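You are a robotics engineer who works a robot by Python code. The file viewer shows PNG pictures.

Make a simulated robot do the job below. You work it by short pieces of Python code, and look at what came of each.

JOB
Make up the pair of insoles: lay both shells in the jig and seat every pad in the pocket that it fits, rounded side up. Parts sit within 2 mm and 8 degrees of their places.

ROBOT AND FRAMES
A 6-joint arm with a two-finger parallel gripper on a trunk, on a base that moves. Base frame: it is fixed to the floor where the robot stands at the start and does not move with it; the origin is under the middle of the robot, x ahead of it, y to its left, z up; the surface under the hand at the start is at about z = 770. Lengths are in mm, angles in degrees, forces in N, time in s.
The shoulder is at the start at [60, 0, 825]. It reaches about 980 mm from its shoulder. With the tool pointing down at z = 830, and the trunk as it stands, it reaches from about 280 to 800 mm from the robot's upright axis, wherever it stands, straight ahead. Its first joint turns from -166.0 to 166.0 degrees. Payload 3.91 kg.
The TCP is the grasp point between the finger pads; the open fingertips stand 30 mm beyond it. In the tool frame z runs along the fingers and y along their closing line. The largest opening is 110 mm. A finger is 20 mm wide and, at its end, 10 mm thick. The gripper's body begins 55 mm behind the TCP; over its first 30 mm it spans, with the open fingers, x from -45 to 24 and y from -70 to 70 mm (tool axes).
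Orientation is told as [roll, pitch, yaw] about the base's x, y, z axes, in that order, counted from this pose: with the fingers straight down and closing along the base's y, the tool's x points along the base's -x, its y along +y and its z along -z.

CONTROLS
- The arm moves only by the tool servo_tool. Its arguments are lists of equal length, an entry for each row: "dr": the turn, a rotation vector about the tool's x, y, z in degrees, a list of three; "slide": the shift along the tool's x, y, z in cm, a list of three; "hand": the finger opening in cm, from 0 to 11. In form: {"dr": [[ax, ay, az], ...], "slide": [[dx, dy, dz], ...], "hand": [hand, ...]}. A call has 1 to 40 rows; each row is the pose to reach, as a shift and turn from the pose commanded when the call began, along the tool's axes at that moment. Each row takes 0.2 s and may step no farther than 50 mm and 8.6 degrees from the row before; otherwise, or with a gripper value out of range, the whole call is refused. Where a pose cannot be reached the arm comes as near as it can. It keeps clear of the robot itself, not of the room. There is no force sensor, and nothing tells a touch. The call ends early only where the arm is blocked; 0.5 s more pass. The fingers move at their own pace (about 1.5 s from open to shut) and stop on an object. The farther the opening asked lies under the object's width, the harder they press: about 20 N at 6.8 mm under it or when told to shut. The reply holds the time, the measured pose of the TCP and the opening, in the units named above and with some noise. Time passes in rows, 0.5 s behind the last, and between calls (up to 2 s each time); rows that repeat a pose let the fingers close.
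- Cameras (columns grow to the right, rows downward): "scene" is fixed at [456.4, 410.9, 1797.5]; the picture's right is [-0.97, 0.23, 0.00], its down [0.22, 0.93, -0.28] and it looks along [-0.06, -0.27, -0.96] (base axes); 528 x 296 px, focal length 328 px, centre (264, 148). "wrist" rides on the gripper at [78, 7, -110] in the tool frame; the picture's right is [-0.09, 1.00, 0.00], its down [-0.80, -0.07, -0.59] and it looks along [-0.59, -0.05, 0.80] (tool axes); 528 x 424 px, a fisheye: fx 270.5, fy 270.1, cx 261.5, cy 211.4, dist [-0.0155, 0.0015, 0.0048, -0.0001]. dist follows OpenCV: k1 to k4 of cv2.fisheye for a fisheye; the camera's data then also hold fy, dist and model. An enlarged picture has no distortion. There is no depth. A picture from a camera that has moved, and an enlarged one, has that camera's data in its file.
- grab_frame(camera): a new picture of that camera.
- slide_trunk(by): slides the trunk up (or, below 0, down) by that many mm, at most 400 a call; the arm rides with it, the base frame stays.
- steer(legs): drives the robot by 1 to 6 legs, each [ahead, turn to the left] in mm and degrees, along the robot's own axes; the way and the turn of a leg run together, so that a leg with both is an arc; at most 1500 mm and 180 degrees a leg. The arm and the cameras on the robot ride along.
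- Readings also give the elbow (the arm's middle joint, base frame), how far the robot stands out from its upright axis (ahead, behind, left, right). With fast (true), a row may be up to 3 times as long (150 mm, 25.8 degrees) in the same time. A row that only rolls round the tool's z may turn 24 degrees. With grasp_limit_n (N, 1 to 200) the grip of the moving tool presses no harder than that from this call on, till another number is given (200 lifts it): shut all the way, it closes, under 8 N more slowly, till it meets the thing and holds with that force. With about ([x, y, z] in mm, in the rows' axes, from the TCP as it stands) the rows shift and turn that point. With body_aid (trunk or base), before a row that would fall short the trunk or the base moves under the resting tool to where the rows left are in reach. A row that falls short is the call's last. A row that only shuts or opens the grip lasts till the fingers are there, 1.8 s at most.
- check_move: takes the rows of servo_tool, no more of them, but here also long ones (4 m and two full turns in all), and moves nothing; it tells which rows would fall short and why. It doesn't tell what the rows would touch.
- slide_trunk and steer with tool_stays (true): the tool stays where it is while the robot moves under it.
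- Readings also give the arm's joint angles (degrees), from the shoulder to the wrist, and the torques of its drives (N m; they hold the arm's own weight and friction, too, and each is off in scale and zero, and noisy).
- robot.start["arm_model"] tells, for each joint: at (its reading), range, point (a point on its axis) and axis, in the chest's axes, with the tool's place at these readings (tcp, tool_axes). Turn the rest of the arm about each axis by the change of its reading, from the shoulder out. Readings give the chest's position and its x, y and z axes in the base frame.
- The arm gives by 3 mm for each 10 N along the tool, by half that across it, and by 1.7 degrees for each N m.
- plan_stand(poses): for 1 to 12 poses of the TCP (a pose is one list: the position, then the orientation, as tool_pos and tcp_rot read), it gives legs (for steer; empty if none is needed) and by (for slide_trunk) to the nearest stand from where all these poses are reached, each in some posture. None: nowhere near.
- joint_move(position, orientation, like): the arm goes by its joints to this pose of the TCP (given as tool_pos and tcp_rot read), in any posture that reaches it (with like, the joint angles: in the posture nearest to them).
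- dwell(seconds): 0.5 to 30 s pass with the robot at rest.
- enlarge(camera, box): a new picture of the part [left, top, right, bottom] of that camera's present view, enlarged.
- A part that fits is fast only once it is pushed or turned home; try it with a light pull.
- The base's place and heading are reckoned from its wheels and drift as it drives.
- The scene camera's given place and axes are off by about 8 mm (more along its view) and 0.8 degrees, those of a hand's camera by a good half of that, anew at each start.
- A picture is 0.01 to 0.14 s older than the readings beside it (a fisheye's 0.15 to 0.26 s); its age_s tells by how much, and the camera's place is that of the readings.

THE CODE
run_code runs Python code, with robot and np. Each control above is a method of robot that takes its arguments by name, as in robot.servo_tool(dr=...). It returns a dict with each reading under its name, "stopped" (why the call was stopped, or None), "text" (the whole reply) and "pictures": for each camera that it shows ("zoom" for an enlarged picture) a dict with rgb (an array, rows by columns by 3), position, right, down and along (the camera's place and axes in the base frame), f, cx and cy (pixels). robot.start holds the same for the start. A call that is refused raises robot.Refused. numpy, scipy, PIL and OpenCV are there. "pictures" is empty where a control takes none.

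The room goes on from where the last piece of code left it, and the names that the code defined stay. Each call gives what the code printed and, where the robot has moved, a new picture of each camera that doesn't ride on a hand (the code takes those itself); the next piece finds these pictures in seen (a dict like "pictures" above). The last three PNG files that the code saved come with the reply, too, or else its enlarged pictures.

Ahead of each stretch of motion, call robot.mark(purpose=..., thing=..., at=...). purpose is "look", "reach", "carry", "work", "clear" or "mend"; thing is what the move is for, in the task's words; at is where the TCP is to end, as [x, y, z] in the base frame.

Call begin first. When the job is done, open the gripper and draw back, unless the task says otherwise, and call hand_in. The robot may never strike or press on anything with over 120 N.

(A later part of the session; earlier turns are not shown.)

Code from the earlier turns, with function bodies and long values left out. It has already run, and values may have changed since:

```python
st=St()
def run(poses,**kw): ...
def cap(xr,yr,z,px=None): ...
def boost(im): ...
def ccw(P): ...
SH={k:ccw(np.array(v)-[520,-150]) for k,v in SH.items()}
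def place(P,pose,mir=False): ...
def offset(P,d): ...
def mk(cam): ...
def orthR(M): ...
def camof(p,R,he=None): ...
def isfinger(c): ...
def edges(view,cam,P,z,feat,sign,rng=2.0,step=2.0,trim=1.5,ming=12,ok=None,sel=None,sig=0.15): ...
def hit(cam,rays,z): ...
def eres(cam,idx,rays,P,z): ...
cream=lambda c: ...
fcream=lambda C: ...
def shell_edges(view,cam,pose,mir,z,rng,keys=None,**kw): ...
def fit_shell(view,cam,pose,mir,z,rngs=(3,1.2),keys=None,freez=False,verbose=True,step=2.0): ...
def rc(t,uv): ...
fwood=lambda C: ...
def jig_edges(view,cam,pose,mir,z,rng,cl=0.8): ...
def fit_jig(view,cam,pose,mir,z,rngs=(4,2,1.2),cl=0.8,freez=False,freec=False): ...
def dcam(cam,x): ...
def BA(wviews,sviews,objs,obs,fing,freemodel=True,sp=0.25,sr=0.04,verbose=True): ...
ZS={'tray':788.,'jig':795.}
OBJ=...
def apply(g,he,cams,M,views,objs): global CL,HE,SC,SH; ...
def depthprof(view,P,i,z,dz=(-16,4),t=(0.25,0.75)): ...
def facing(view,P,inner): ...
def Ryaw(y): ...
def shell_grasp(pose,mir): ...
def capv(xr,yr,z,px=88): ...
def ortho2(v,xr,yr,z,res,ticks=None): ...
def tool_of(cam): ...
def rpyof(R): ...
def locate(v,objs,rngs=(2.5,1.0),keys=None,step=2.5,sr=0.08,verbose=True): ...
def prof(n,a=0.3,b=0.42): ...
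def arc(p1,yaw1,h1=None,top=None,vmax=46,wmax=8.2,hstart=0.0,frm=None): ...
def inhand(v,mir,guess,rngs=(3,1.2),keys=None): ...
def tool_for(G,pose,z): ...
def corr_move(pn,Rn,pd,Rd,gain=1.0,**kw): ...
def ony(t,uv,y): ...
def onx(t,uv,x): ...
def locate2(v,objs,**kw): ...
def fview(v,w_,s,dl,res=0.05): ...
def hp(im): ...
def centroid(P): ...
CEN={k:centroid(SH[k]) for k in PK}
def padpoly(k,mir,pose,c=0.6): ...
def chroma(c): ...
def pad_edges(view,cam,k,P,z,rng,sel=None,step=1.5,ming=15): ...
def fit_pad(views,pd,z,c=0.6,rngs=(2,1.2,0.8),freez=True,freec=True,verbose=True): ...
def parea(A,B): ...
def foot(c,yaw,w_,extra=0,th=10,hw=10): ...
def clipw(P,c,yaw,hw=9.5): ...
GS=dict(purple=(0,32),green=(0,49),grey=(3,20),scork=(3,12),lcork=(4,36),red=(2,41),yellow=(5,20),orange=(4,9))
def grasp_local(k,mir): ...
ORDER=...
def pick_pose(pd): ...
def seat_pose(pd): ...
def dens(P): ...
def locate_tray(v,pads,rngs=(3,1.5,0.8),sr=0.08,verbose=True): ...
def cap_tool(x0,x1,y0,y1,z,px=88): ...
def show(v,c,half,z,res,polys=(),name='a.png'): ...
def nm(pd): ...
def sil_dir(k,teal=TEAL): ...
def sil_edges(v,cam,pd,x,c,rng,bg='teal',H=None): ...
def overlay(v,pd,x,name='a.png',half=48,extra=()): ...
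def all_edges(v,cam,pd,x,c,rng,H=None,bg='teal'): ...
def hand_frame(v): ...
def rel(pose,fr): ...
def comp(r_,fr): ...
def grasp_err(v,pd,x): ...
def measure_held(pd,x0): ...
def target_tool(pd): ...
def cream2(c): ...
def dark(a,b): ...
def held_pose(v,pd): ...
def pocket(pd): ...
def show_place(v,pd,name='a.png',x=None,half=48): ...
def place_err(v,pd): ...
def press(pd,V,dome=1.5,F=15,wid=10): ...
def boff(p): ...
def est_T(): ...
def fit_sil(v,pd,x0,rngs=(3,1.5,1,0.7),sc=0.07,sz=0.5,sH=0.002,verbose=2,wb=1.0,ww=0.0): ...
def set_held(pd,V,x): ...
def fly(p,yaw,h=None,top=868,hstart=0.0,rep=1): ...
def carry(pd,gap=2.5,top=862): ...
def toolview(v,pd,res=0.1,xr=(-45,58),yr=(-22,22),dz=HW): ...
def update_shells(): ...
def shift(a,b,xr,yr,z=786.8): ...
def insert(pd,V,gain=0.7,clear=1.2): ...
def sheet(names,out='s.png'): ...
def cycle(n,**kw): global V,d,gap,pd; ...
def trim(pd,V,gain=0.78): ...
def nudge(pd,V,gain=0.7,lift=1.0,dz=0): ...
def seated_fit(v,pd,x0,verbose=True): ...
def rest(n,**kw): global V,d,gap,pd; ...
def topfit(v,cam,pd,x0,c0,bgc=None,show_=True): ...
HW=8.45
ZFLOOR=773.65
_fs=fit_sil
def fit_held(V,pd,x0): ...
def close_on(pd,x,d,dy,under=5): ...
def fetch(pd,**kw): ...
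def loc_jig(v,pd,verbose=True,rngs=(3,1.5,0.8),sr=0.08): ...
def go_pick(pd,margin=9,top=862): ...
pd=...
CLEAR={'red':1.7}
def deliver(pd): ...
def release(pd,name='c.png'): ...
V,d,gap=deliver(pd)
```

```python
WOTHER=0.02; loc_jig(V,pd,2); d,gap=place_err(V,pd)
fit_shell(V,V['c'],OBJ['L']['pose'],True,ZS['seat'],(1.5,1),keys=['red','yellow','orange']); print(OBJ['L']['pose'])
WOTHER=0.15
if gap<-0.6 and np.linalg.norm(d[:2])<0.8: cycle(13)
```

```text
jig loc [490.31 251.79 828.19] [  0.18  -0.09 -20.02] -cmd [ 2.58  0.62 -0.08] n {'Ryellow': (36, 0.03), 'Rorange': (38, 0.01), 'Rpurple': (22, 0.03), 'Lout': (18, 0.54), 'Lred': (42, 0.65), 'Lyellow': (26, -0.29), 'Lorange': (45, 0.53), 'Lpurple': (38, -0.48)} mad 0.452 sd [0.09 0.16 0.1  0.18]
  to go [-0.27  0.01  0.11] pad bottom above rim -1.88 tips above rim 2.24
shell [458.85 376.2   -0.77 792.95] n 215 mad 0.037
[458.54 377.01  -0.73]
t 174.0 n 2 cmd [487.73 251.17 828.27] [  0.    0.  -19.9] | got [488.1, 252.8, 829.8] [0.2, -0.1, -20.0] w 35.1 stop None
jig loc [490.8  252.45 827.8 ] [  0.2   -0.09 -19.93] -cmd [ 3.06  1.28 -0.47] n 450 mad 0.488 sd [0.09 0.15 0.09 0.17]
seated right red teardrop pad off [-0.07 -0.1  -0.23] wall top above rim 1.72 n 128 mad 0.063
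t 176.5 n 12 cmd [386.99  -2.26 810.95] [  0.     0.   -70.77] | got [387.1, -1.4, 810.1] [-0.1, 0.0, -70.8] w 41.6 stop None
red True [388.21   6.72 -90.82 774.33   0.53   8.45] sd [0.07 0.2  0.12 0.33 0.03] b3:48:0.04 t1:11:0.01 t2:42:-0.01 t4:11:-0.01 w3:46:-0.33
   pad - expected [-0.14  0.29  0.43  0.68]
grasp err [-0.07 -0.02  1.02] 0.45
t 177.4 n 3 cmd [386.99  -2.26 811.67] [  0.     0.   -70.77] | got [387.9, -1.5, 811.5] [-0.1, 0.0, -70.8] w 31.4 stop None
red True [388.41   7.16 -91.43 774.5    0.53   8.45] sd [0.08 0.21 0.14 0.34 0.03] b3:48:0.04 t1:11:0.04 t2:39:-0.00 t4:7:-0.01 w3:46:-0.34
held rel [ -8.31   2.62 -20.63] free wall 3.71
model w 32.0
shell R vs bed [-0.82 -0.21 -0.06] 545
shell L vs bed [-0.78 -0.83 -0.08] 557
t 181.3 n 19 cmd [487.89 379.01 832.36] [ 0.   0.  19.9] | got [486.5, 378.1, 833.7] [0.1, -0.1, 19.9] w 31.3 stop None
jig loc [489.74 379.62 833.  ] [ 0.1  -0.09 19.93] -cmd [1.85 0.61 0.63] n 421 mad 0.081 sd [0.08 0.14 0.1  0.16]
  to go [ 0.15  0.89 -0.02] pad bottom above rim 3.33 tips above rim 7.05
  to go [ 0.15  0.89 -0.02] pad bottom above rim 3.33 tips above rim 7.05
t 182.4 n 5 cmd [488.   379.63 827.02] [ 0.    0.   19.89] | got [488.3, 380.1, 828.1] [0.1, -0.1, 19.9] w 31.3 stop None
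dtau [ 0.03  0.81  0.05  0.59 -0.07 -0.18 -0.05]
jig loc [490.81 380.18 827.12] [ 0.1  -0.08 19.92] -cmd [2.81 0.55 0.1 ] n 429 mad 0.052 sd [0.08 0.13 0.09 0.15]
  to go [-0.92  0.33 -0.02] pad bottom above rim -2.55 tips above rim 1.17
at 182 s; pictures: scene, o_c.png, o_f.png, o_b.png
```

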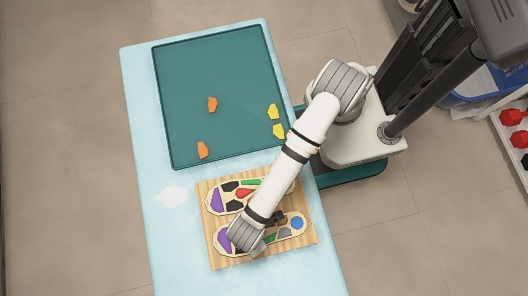

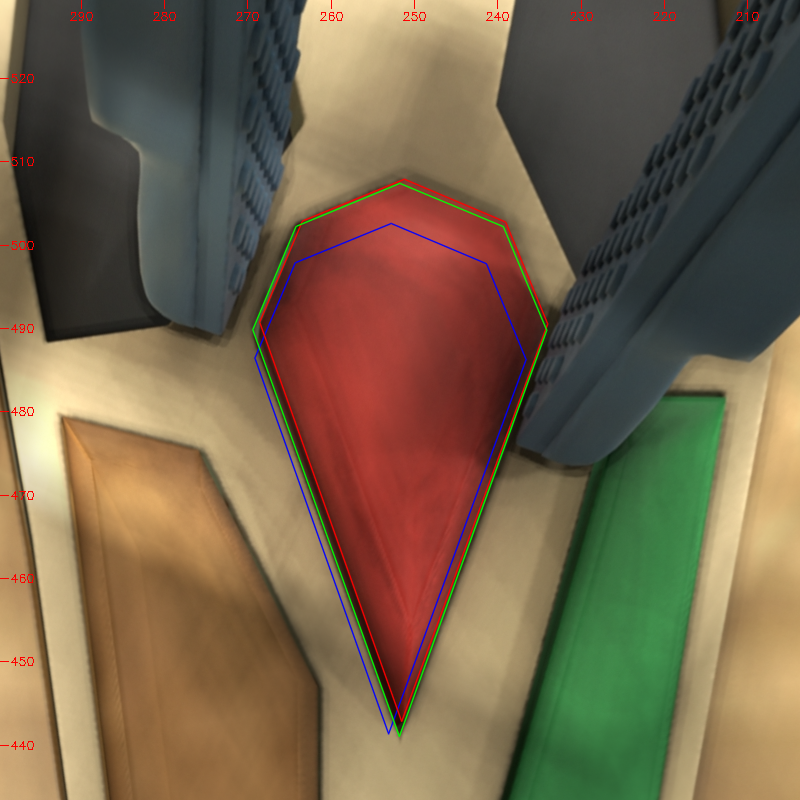

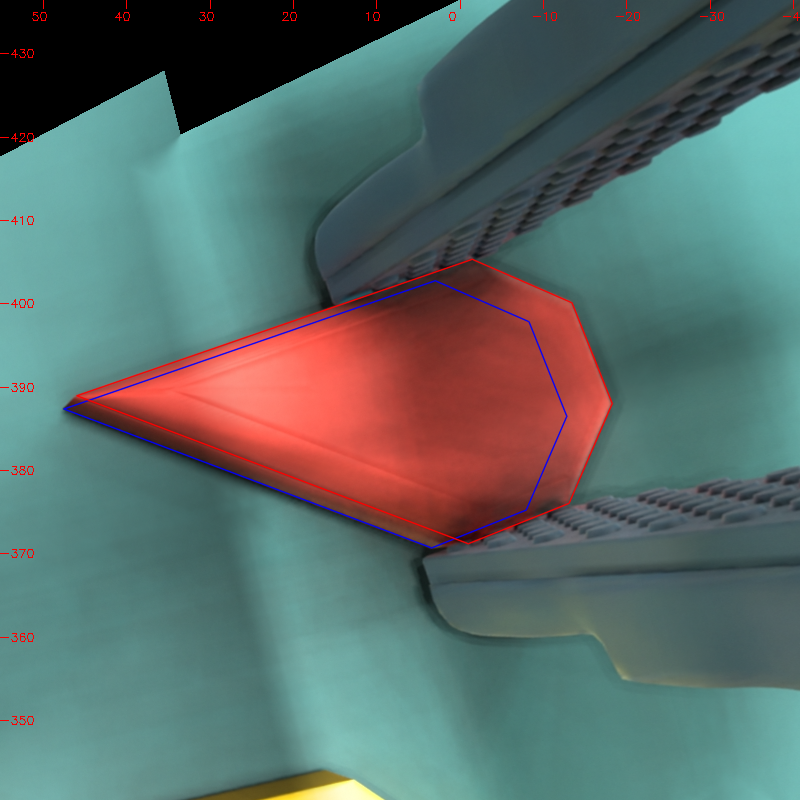

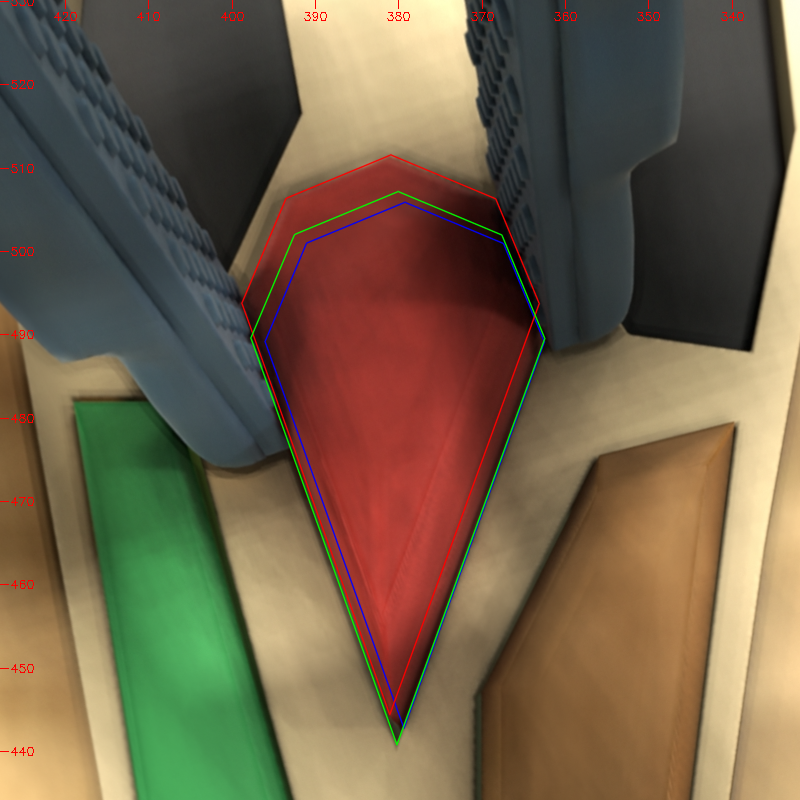

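```python
def release(pd,name='c.png'):
    w_=grasp_local(pd['k'],pd['mir'])[2]; red=pd['k']=='red'; p=st.p+[0,0,0.8*red]
    robot.mark(purpose='clear',thing=nm(pd),at=list(p))
    r=run([(p,st.R,w_+(3.5 if red else 4.5))]*2); pd['in']='shell'
    V=cap_tool(-70,80,-120,120,ZS['seat']); loc_jig(V,pd)
    x=seated_fit(V,pd,np.r_[seat_pose(pd),ZS['seat']-7.1]); show_place(V,pd,name,x=x); pd['Vs']=V
    h=x[3]+HW-ZS['seat']; return 0.3<h<2.6 and np.linalg.norm(x[:2]-seat_pose(pd)[:2])<1.0
for k in('yellow','orange'):
    cl,yl,w_=grasp_local(k,False); cl=cl+CEN[k]; print(k,{q:round(sum(parea(f,offset(SH[q],-.5)) for f in foot(cl,yl,w_,3.5)),1) for q in('red','green','lcork','purple')})
BJ=np.array([2.2,1.0,-0.1]); BT=np.array([1.2,0.4,-0.5])
if release(pd):
    pd=ORDER[14]; ok=fetch(pd); print(ok); update_shells()
```

```text
yellow {'red': 0.0, 'green': 0.0, 'lcork': 0.0, 'purple': 0.0}
orange {'red': 0.0, 'green': 0.0, 'lcork': 0.0, 'purple': 0.0}
t 183.2 n 2 cmd [488.   379.63 827.82] [ 0.    0.   19.89] | got [488.0, 379.8, 827.3] [0.1, -0.1, 19.9] w 35.0 stop None
jig loc [490.02 380.5  827.61] [ 0.1  -0.09 19.9 ] -cmd [ 2.02  0.87 -0.21] n 435 mad 0.029 sd [0.07 0.13 0.09 0.14]
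seated left red teardrop pad off [-0.07 -0.01  0.63] wall top above rim 1.48 n 123 mad 0.122
t 186.5 n 16 cmd [325.59  18.44 811.1 ] [ 0.    0.   83.58] | got [325.7, 20.6, 811.5] [0.0, -0.2, 83.4] w 44.1 stop None
yellow False [325.12  14.91  90.29 773.67   0.53   8.45] sd [0.05 0.14 0.17 0.25 0.03] b0:1:-0.01 b1:12:-0.01 b2:26:0.02 t3:24:-0.00 t4:24:0.00 t5:11:0.02 w1:12:0.37
   pad - expected [ 0.68 -0.55 -0.02  0.02]
grasp err [ 0.83 -1.3  -0.29] 0.16
t 187.5 n 2 cmd [325.59  18.44 811.1 ] [ 0.    0.   83.58] | got [325.8, 20.7, 811.5] [0.0, -0.2, 83.4] w 33.9 stop None
yellow False [324.4   15.    90.11 773.7    0.53   8.45] sd [0.06 0.15 0.23 0.26 0.03] b1:12:0.02 b2:26:-0.01 t3:22:-0.02 t4:24:0.02 t5:26:-0.11 w1:12:0.37 w2:26:0.14
held rel [-4.84  1.71  6.71] free wall 4.21
model w 34.8
True
shell R vs bed [-0.82 -0.21 -0.06] 545
shell L vs bed [-0.61 -0.8  -0.05] 548
at 188 s; pictures: scene, c.png, f.png
```

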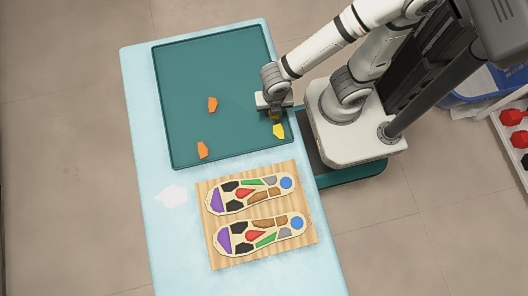

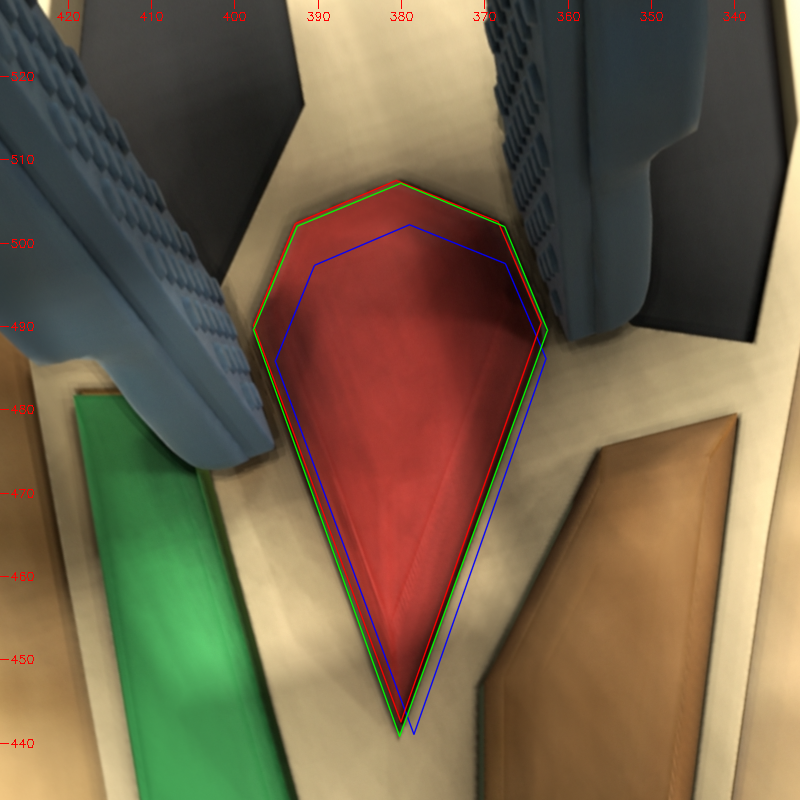

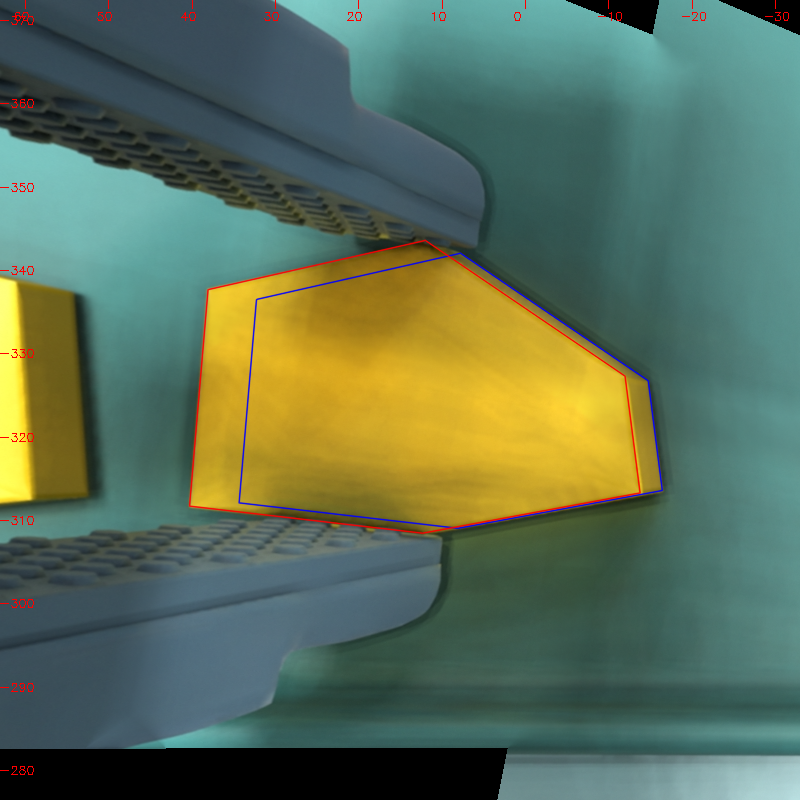

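```python
WOTHER=0.25
V,d,gap=deliver(pd)
```

```text
t 191.4 n 19 cmd [519.75 280.38 832.76] [ 0.    0.   -6.25] | got [520.3, 279.9, 833.5] [-0.1, -0.2, -6.1] w 33.9 stop None
jig loc [521.97 282.6  832.99] [-0.13 -0.17 -6.07] -cmd [2.22 2.22 0.24] n 429 mad 0.070 sd [0.05 0.1  0.09 0.11]
  to go [-0.02 -1.22 -0.17] pad bottom above rim 2.84 tips above rim 7.04
  to go [-0.02 -1.22 -0.17] pad bottom above rim 2.84 tips above rim 7.04
t 192.6 n 5 cmd [519.73 279.53 826.71] [ 0.    0.   -6.33] | got [519.8, 280.1, 826.9] [-0.1, -0.2, -6.1] w 33.9 stop None
dtau [-0.06  0.02  0.28  0.34 -0.03 -0.01  0.12]
jig loc [521.91 281.09 827.07] [-0.12 -0.19 -6.01] -cmd [2.18 1.56 0.35] n 421 mad 0.061 sd [0.05 0.11 0.09 0.1 ]
  to go [ 0.03  0.29 -0.24] pad bottom above rim -3.09 tips above rim 1.12
at 193 s; pictures: scene, a.png, b.png
```

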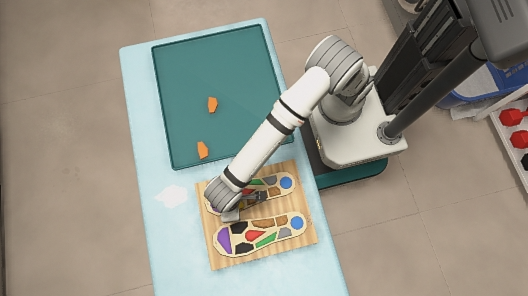

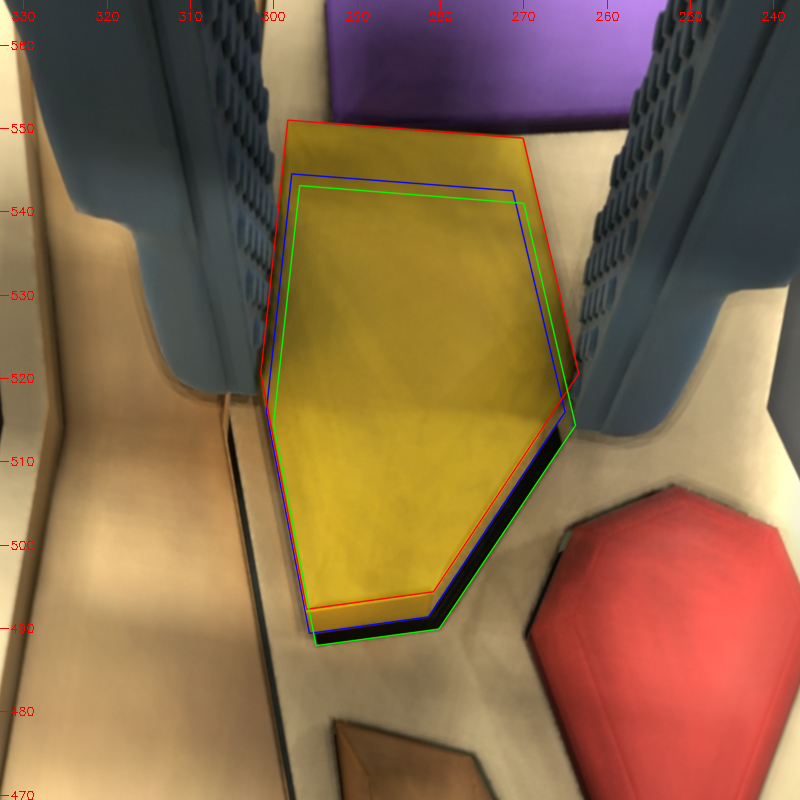

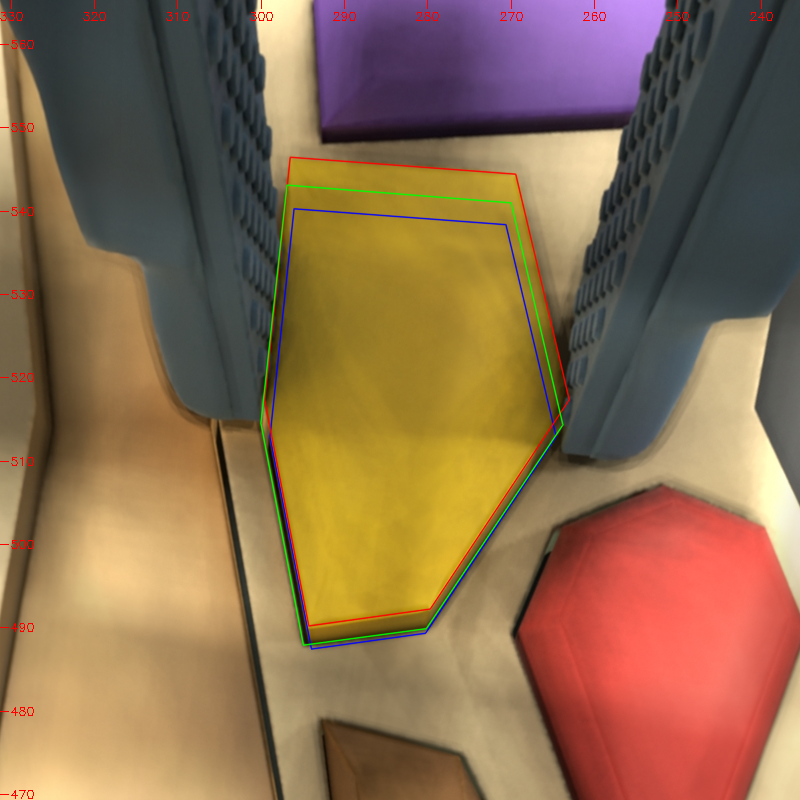

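```python
BJ=np.array([2.2,1.5,-0.1])
cycle(15)
```

```text
t 193.6 n 2 cmd [519.73 279.53 826.71] [ 0.    0.   -6.33] | got [520.0, 280.2, 826.5] [-0.2, -0.2, -6.1] w 38.9 stop None
jig loc [522.15 281.25 826.49] [-0.18 -0.17 -6.02] -cmd [ 2.42  1.72 -0.22] n 419 mad 0.053 sd [0.05 0.1  0.09 0.1 ]
seated right yellow forefoot pad off [-0.35 -0.01  0.12] wall top above rim 2.02 n 136 mad 0.062
t 197.1 n 17 cmd [325.88  81.18 811.1 ] [  0.     0.   -84.08] | got [325.4, 80.6, 811.5] [0.1, 0.0, -84.1] w 44.2 stop None
yellow True [325.    85.21 -90.91 773.61   0.53   8.45] sd [0.04 0.13 0.12 0.24 0.03] b2:2:-0.09 b3:12:-0.00 b4:18:-0.02 t0:24:-0.02 t1:24:0.04 t5:8:0.04 w3:12:0.27
   pad - expected [ 0.24  0.23 -0.1  -0.04]
grasp err [ 0.48  0.62 -0.35] -0.07
t 198.1 n 2 cmd [325.88  81.18 811.1 ] [  0.     0.   -84.08] | got [325.5, 80.7, 811.5] [0.1, 0.0, -84.1] w 33.7 stop None
yellow True [324.69  83.16 -89.58 771.42   0.53   8.45] sd [0.05 0.2  0.17 0.31 0.03] b2:9:-0.07 b4:13:0.00 t0:24:-0.06 t1:22:0.13 t5:20:0.40 w2:2:-0.06
held rel [-2.17 -1.95 -5.48] free wall 6.49
model w 34.8
CHECK fetch
at 198 s; pictures: scene, c.png, f.png
```

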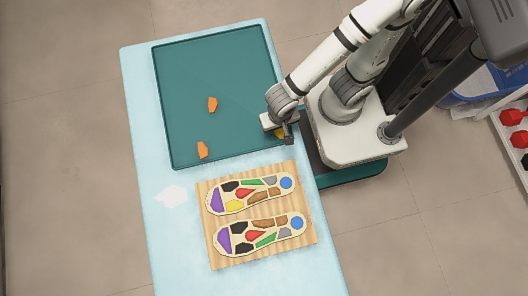

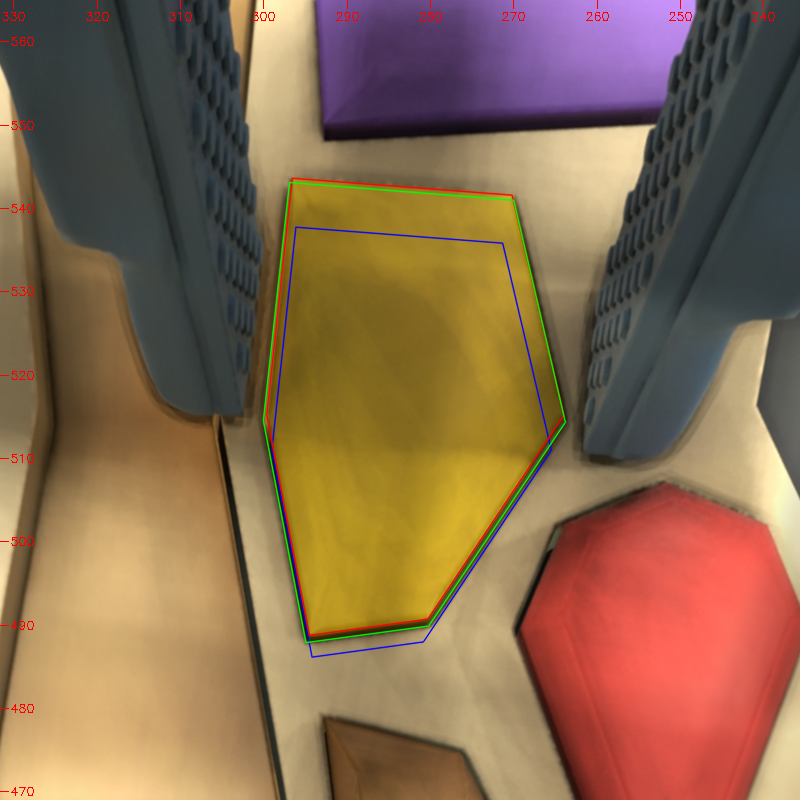

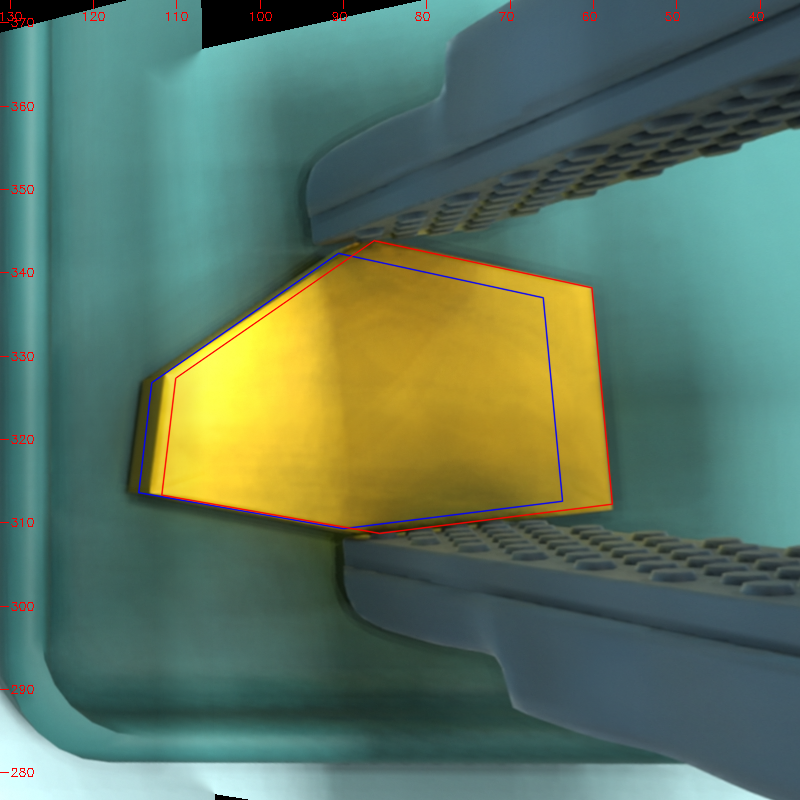

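```python
V=pd['Vh']; x=_fs(V,pd,np.r_[pd['xp'][:3]+[-0.3,0,0],ZFLOOR],(1.2,0.8,0.7),sz=1.2,sc=0.03); set_held(pd,V,x); overlay(V,pd,x,'f.png')
if abs(x[3]-ZFLOOR)<1: update_shells(); V,d,gap=deliver(pd)
```

```text
yellow True [324.63  85.   -90.54 773.79   0.54   8.45] sd [0.04 0.14 0.14 0.25 0.03] b2:1:-0.23 b3:12:0.02 b4:14:-0.03 t0:24:0.03 t1:22:-0.02 t5:22:0.02 w3:12:0.30
held rel [-4.   -1.82 -6.44] free wall 4.12
shell R vs bed [-0.89 -0.31 -0.08] 546
shell L vs bed [-0.61 -0.8  -0.05] 549
t 202.0 n 19 cmd [519.17 349.6  832.67] [0.   0.   5.74] | got [519.6, 350.6, 832.5] [-0.1, 0.0, 5.6] w 33.7 stop None
jig loc [522.12 351.2  832.31] [-0.18  0.06  5.62] -cmd [ 2.95  1.6  -0.36] n 372 mad 0.063 sd [0.06 0.11 0.1  0.12]
  to go [-0.75 -0.1   0.12] pad bottom above rim 2.24 tips above rim 6.36
  to go [-0.75 -0.1   0.12] pad bottom above rim 2.24 tips above rim 6.36
t 203.1 n 5 cmd [518.65 349.53 827.31] [0.  0.  5.8] | got [520.0, 350.1, 828.1] [-0.1, -0.1, 5.6] w 33.7 stop None
dtau [ 0.07  0.67 -0.08 -0.06 -0.04  0.02 -0.03]
jig loc [521.41 351.61 827.9 ] [-0.18 -0.05  5.54] -cmd [2.76 2.08 0.59] n 374 mad 0.079 sd [0.06 0.12 0.11 0.12]
  to go [-0.04 -0.51  0.2 ] pad bottom above rim -2.17 tips above rim 1.95
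at 203 s; pictures: scene, f.png, a.png, b.png
```

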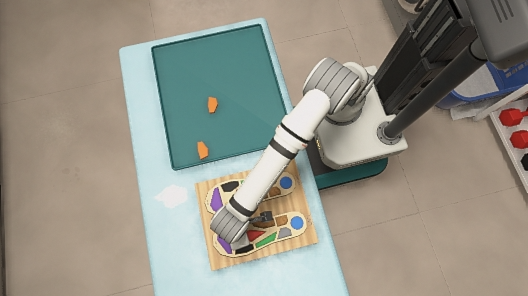

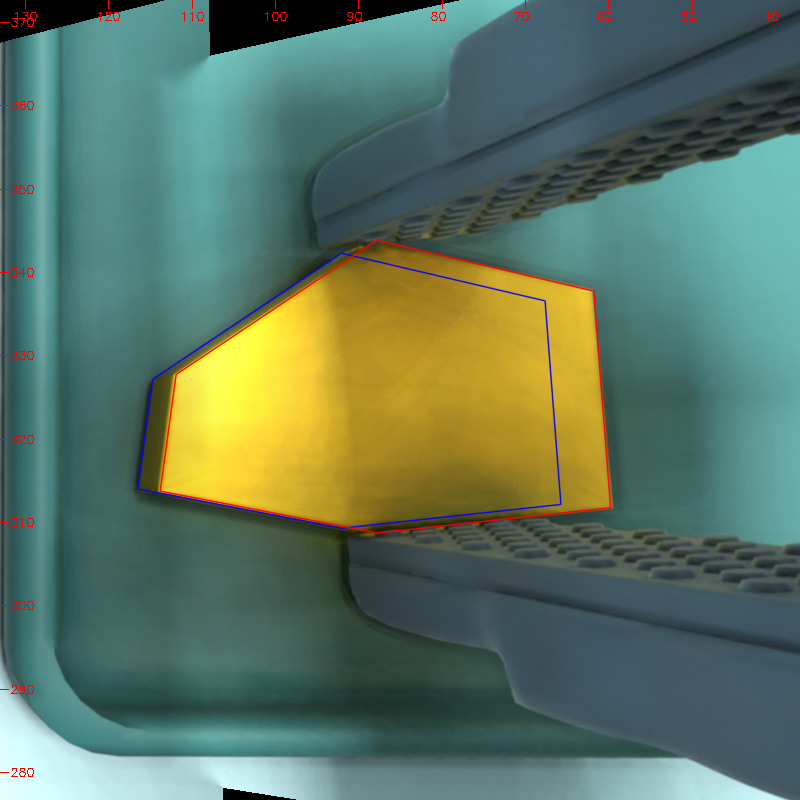

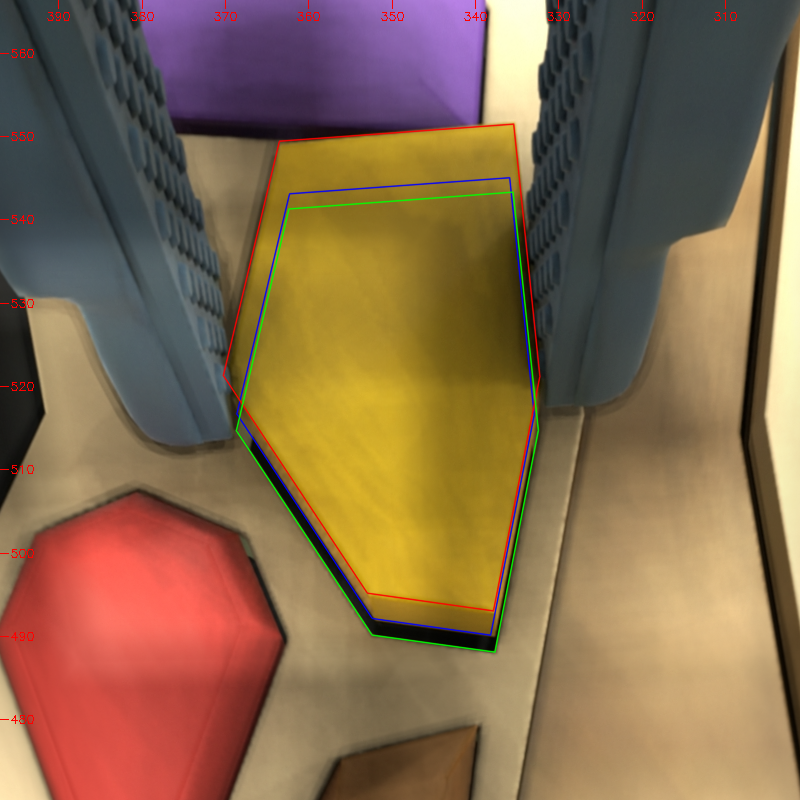

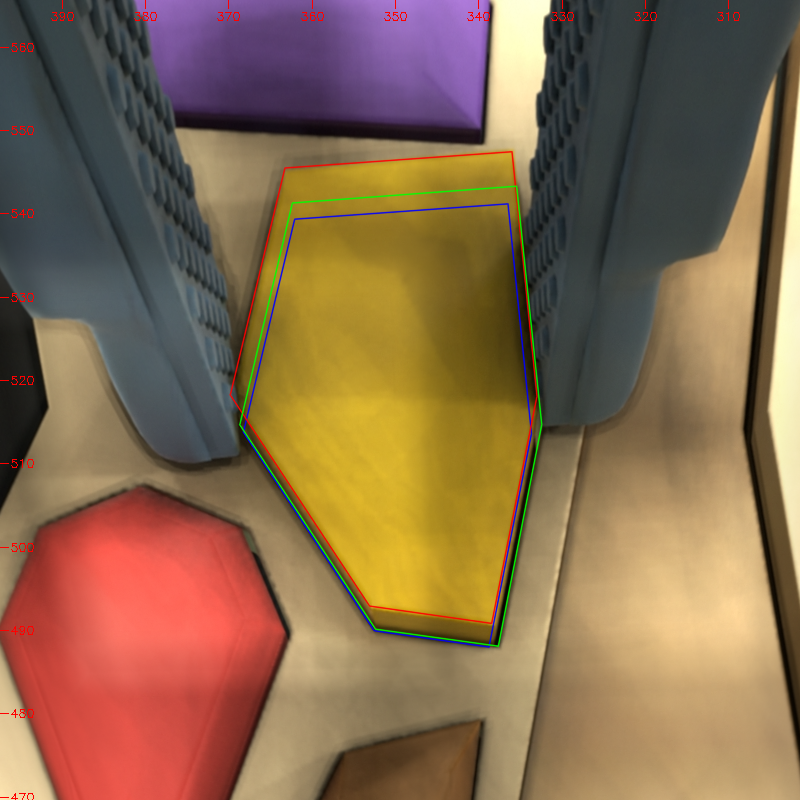

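```python
def fit_held(V,pd,x0):
    best=None
    for rngs in((3,1.5,1,0.7),(1.8,1.2,0.8,0.7),(1.1,0.8,0.7)):
        y=_fs(V,pd,x0,rngs,sz=1.2,sc=0.03,verbose=0); E=all_edges(V,V['c'],pd,y,y[4],0.7); P=padpoly(pd['k'],pd['mir'],y[:3],y[4])
        n=np.sum(np.abs(np.concatenate([eres(V['c'],i,r_,P,y[3]+(0 if t=='b' else HW)) for i,r_,t in E if t!='w' and len(i)]))<0.12)
        if best is None or n>best[0]: best=(n,y)
    return _fs(V,pd,np.r_[best[1][:3],0.5*(x0[3]+best[1][3])],(1,0.7),sz=1.2,sc=0.03)
BJ=np.array([2.4,1.6,-0.1])
cycle(16)
```

```text
t 204.1 n 2 cmd [518.65 349.53 827.31] [0.  0.  5.8] | got [520.1, 350.1, 827.9] [-0.1, -0.1, 5.6] w 38.7 stop None
jig loc [521.56 351.63 827.05] [-0.18 -0.04  5.54] -cmd [ 2.91  2.1  -0.25] n 372 mad 0.078 sd [0.06 0.12 0.11 0.12]
seated left yellow forefoot pad off [-0.35  0.28 -0.13] wall top above rim 1.90 n 136 mad 0.061
t 208.0 n 19 cmd [573.22  88.81 811.1 ] [ 0.    0.   95.15] | got [573.1, 89.1, 811.0] [0.1, 0.0, 94.9] w 38.7 stop None
orange False [575.97  85.62  90.25 774.08   0.54   8.45] sd [0.04 0.13 0.13 0.24 0.03] b1:28:-0.25 b2:12:0.04 b3:22:-0.03 t0:20:0.08 t4:17:0.02 t5:22:-0.00 w2:12:0.38
   pad - expected [-0.38 -0.39 -0.13  0.43]
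grasp err [-0.36 -0.37  0.48] 0.12
t 209.2 n 2 cmd [573.22  88.81 811.1 ] [ 0.    0.   95.15] | got [573.4, 89.2, 811.4] [0.1, 0.0, 94.9] w 29.6 stop None
orange False [576.47  85.71  90.26 775.03   0.54   8.45] sd [0.04 0.13 0.12 0.24 0.03] b1:28:-0.18 b2:12:0.05 b3:20:-0.04 t0:16:0.07 t4:10:0.02 t5:22:-0.01 w2:12:0.41
held rel [-3.67 -1.62 -4.64] free wall 2.77
model w 30.4
shell R vs bed [-0.89 -0.31 -0.08] 543
shell L vs bed [-0.61 -0.8  -0.04] 552
t 213.1 n 19 cmd [517.67 223.59 831.32] [0.   0.   5.09] | got [518.1, 224.5, 832.5] [-0.1, -0.2, 5.3] w 29.6 stop None
jig loc [519.98 224.94 831.33] [-0.13 -0.2   5.3 ] -cmd [2.3  1.35 0.01] n 337 mad 0.059 sd [0.06 0.15 0.15 0.28]
  to go [ 0.1   0.25 -0.21] pad bottom above rim 2.61 tips above rim 5.38
  to go [ 0.1   0.25 -0.21] pad bottom above rim 2.61 tips above rim 5.38
t 214.2 n 5 cmd [517.74 223.77 826.94] [0.   0.   4.99] | got [516.9, 225.1, 826.4] [-0.1, -0.2, 5.3] w 29.6 stop None
dtau [ 0.35 -0.18  0.23  0.4   0.06 -0.01 -0.06]
jig loc [520.27 226.11 827.63] [-0.13 -0.19  5.32] -cmd [2.53 2.34 0.69] n 331 mad 0.046 sd [0.07 0.2  0.16 0.27]
  to go [-0.2  -0.92 -0.23] pad bottom above rim -1.08 tips above rim 1.68
at 214 s; pictures: scene, o_c.png, o_f.png, o_b.png
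```

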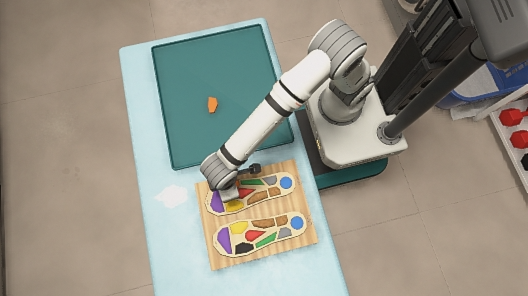

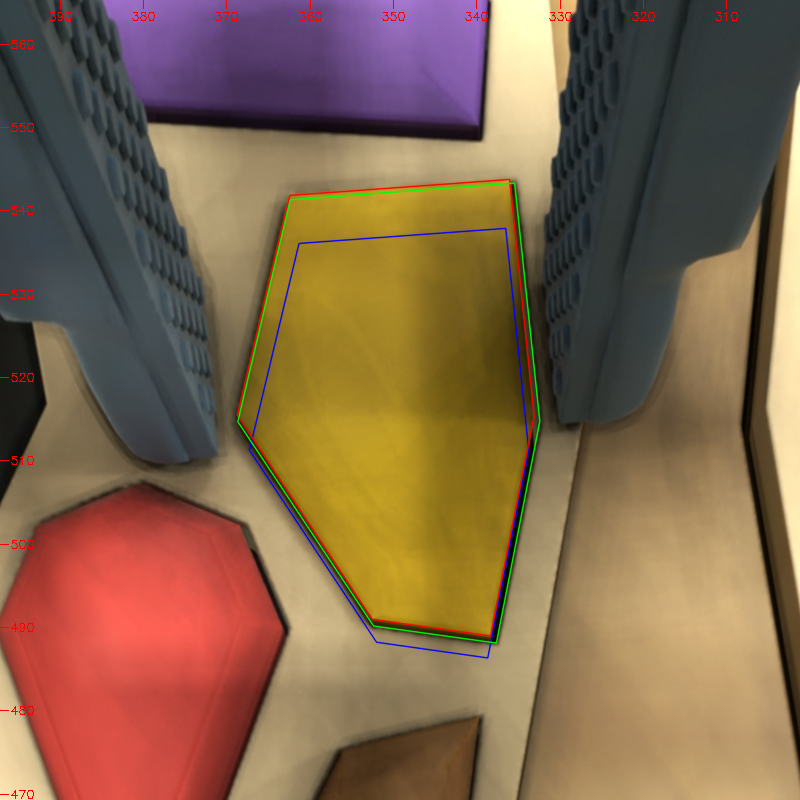

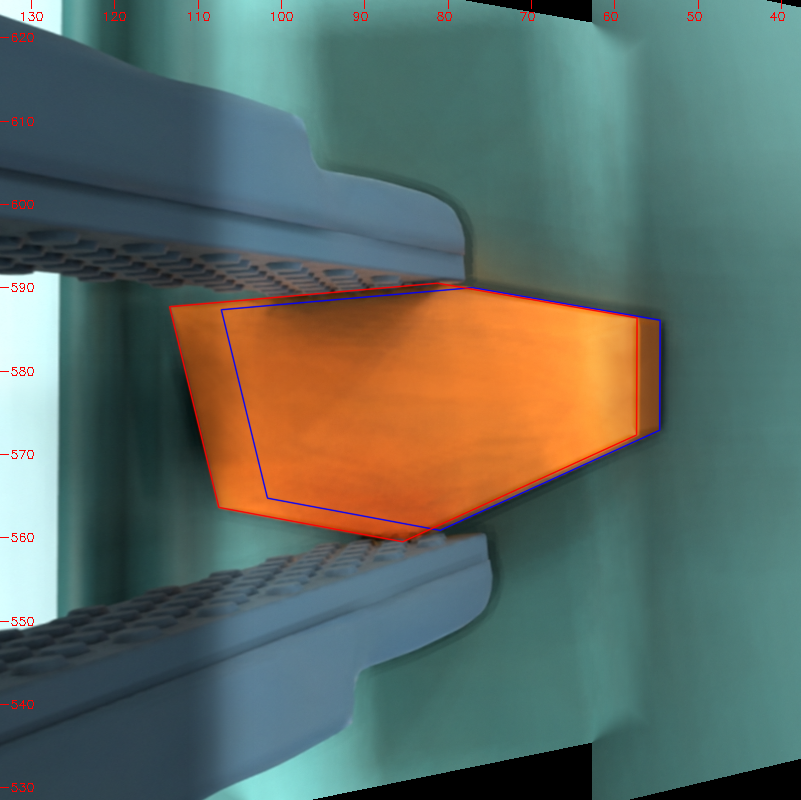

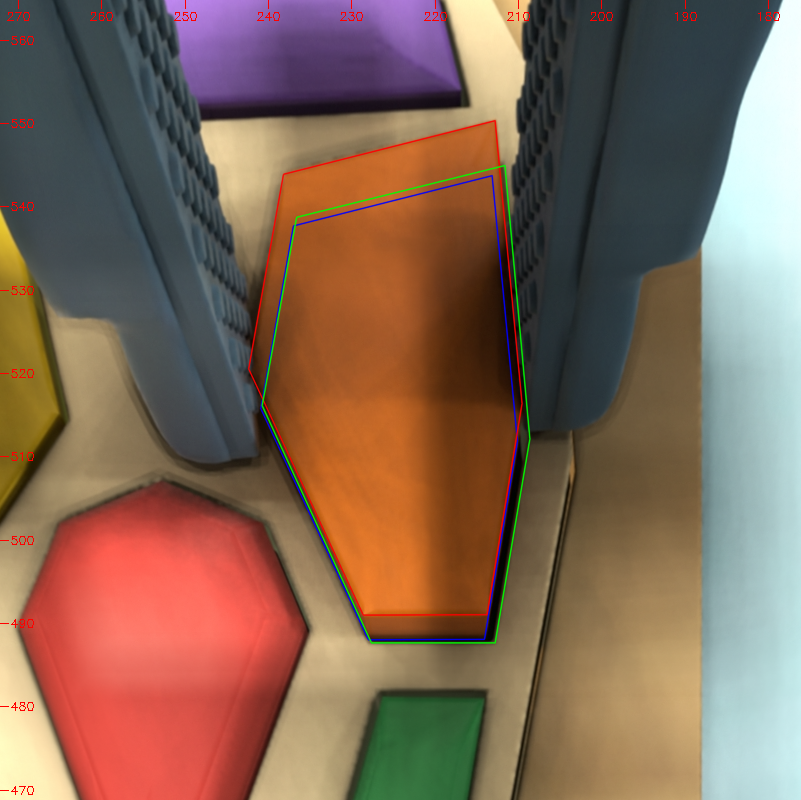

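```python
V,d,gap=nudge(pd,V,gain=0.6,lift=0.3,dz=-0.3)
```

```text
to go [-0.2  -0.92 -0.23] pad bottom above rim -1.08 tips above rim 1.68
t 214.9 n 3 cmd [517.62 223.22 826.64] [0.   0.   4.87] | got [517.0, 223.9, 825.6] [0.0, -0.3, 4.9] w 29.6 stop None
dtau [-1.03  0.    0.3   0.97  0.26  0.37  0.01]
jig loc [519.9  225.16 826.62] [-0.06 -0.3   4.85] -cmd [ 2.28  1.94 -0.02] n 327 mad 0.093 sd [0.08 0.21 0.17 0.29]
  to go [0.17 0.04 0.24] pad bottom above rim -2.10 tips above rim 0.67
at 215 s; pictures: scene, b.png
```

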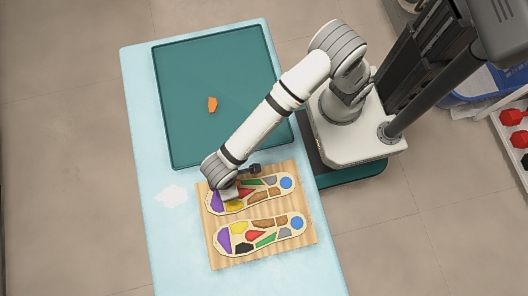

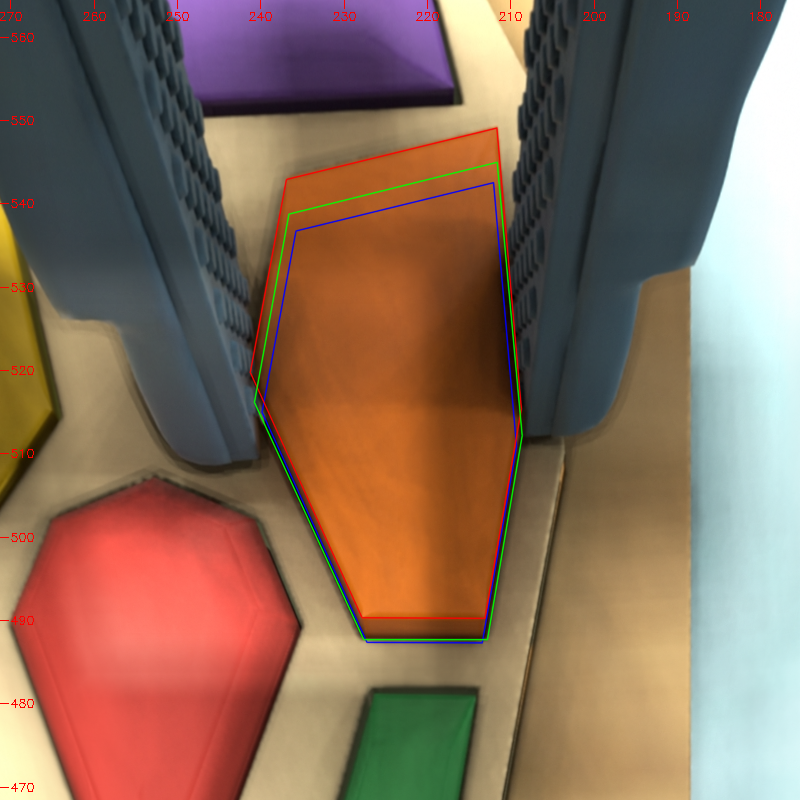

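```python
BT=np.array([1.2,0.4,-0.7])
cycle(17)
```

```text
t 215.7 n 2 cmd [517.62 223.22 826.64] [0.   0.   4.87] | got [517.1, 224.0, 825.3] [0.0, 0.2, 4.9] w 34.8 stop None
jig loc [519.94 225.19 826.49] [-0.04  0.19  4.97] -cmd [ 2.32  1.97 -0.15] n 333 mad 0.085 sd [0.08 0.18 0.17 0.27]
seated right orange forefoot pad off [-0.07 -0.17  0.28] wall top above rim 1.82 n 134 mad 0.027
t 220.2 n 22 cmd [509.85 -64.13 811.3 ] [   0.      0.   -105.62] | got [510.8, -63.0, 811.9] [-0.1, -0.2, -105.4] w 39.6 stop None
orange True [ 512.94  -60.6  -100.83  772.93    0.53    8.45] sd [0.05 0.13 0.15 0.24 0.03] b1:22:-0.04 b2:12:0.02 b3:28:-0.43 t0:30:0.04 t4:20:0.09 t5:22:-0.04 w2:12:0.38
   pad - expected [-0.6   0.33  0.02 -0.72]
grasp err [-0.96  0.06 -1.28] -0.2
t 221.2 n 3 cmd [509.85 -64.13 810.4 ] [   0.      0.   -105.62] | got [510.8, -62.9, 811.5] [-0.1, -0.2, -105.4] w 29.6 stop None
orange True [ 513.8   -60.84 -100.85  772.94    0.53    8.45] sd [0.05 0.13 0.12 0.24 0.03] b1:22:-0.04 b2:12:0.02 b3:27:-0.52 t0:8:0.04 t4:12:0.09 t5:22:-0.03 w2:12:0.38
held rel [-3.12  1.51  4.55] free wall 4.46
model w 30.4
shell R vs bed [-0.89 -0.36 -0.17] 552
shell L vs bed [-0.61 -0.8  -0.04] 551
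t 225.6 n 21 cmd [517.71 405.74 833.01] [ 0.    0.   -5.25] | got [517.8, 405.2, 834.5] [0.2, 0.1, -5.3] w 29.5 stop None
jig loc [520.26 406.76 833.31] [ 0.2   0.11 -5.42] -cmd [2.55 1.02 0.3 ] n 335 mad 0.030 sd [0.07 0.15 0.15 0.25]
  to go [-0.15  0.58  0.17] pad bottom above rim 2.90 tips above rim 7.36
  to go [-0.15  0.58  0.17] pad bottom above rim 2.90 tips above rim 7.36
t 226.7 n 5 cmd [517.6  406.15 826.65] [ 0.    0.   -5.16] | got [517.8, 406.3, 826.4] [0.2, 0.1, -5.4] w 29.5 stop None
dtau [ 0.01 -0.08 -0.05  0.19  0.02  0.   -0.05]
jig loc [520.47 407.11 827.51] [ 0.21  0.1  -5.47] -cmd [2.87 0.96 0.86] n 319 mad 0.063 sd [0.09 0.23 0.17 0.29]
  to go [-0.36  0.23  0.22] pad bottom above rim -2.90 tips above rim 1.56
at 227 s; pictures: scene, o_c.png, o_f.png, o_b.png
```

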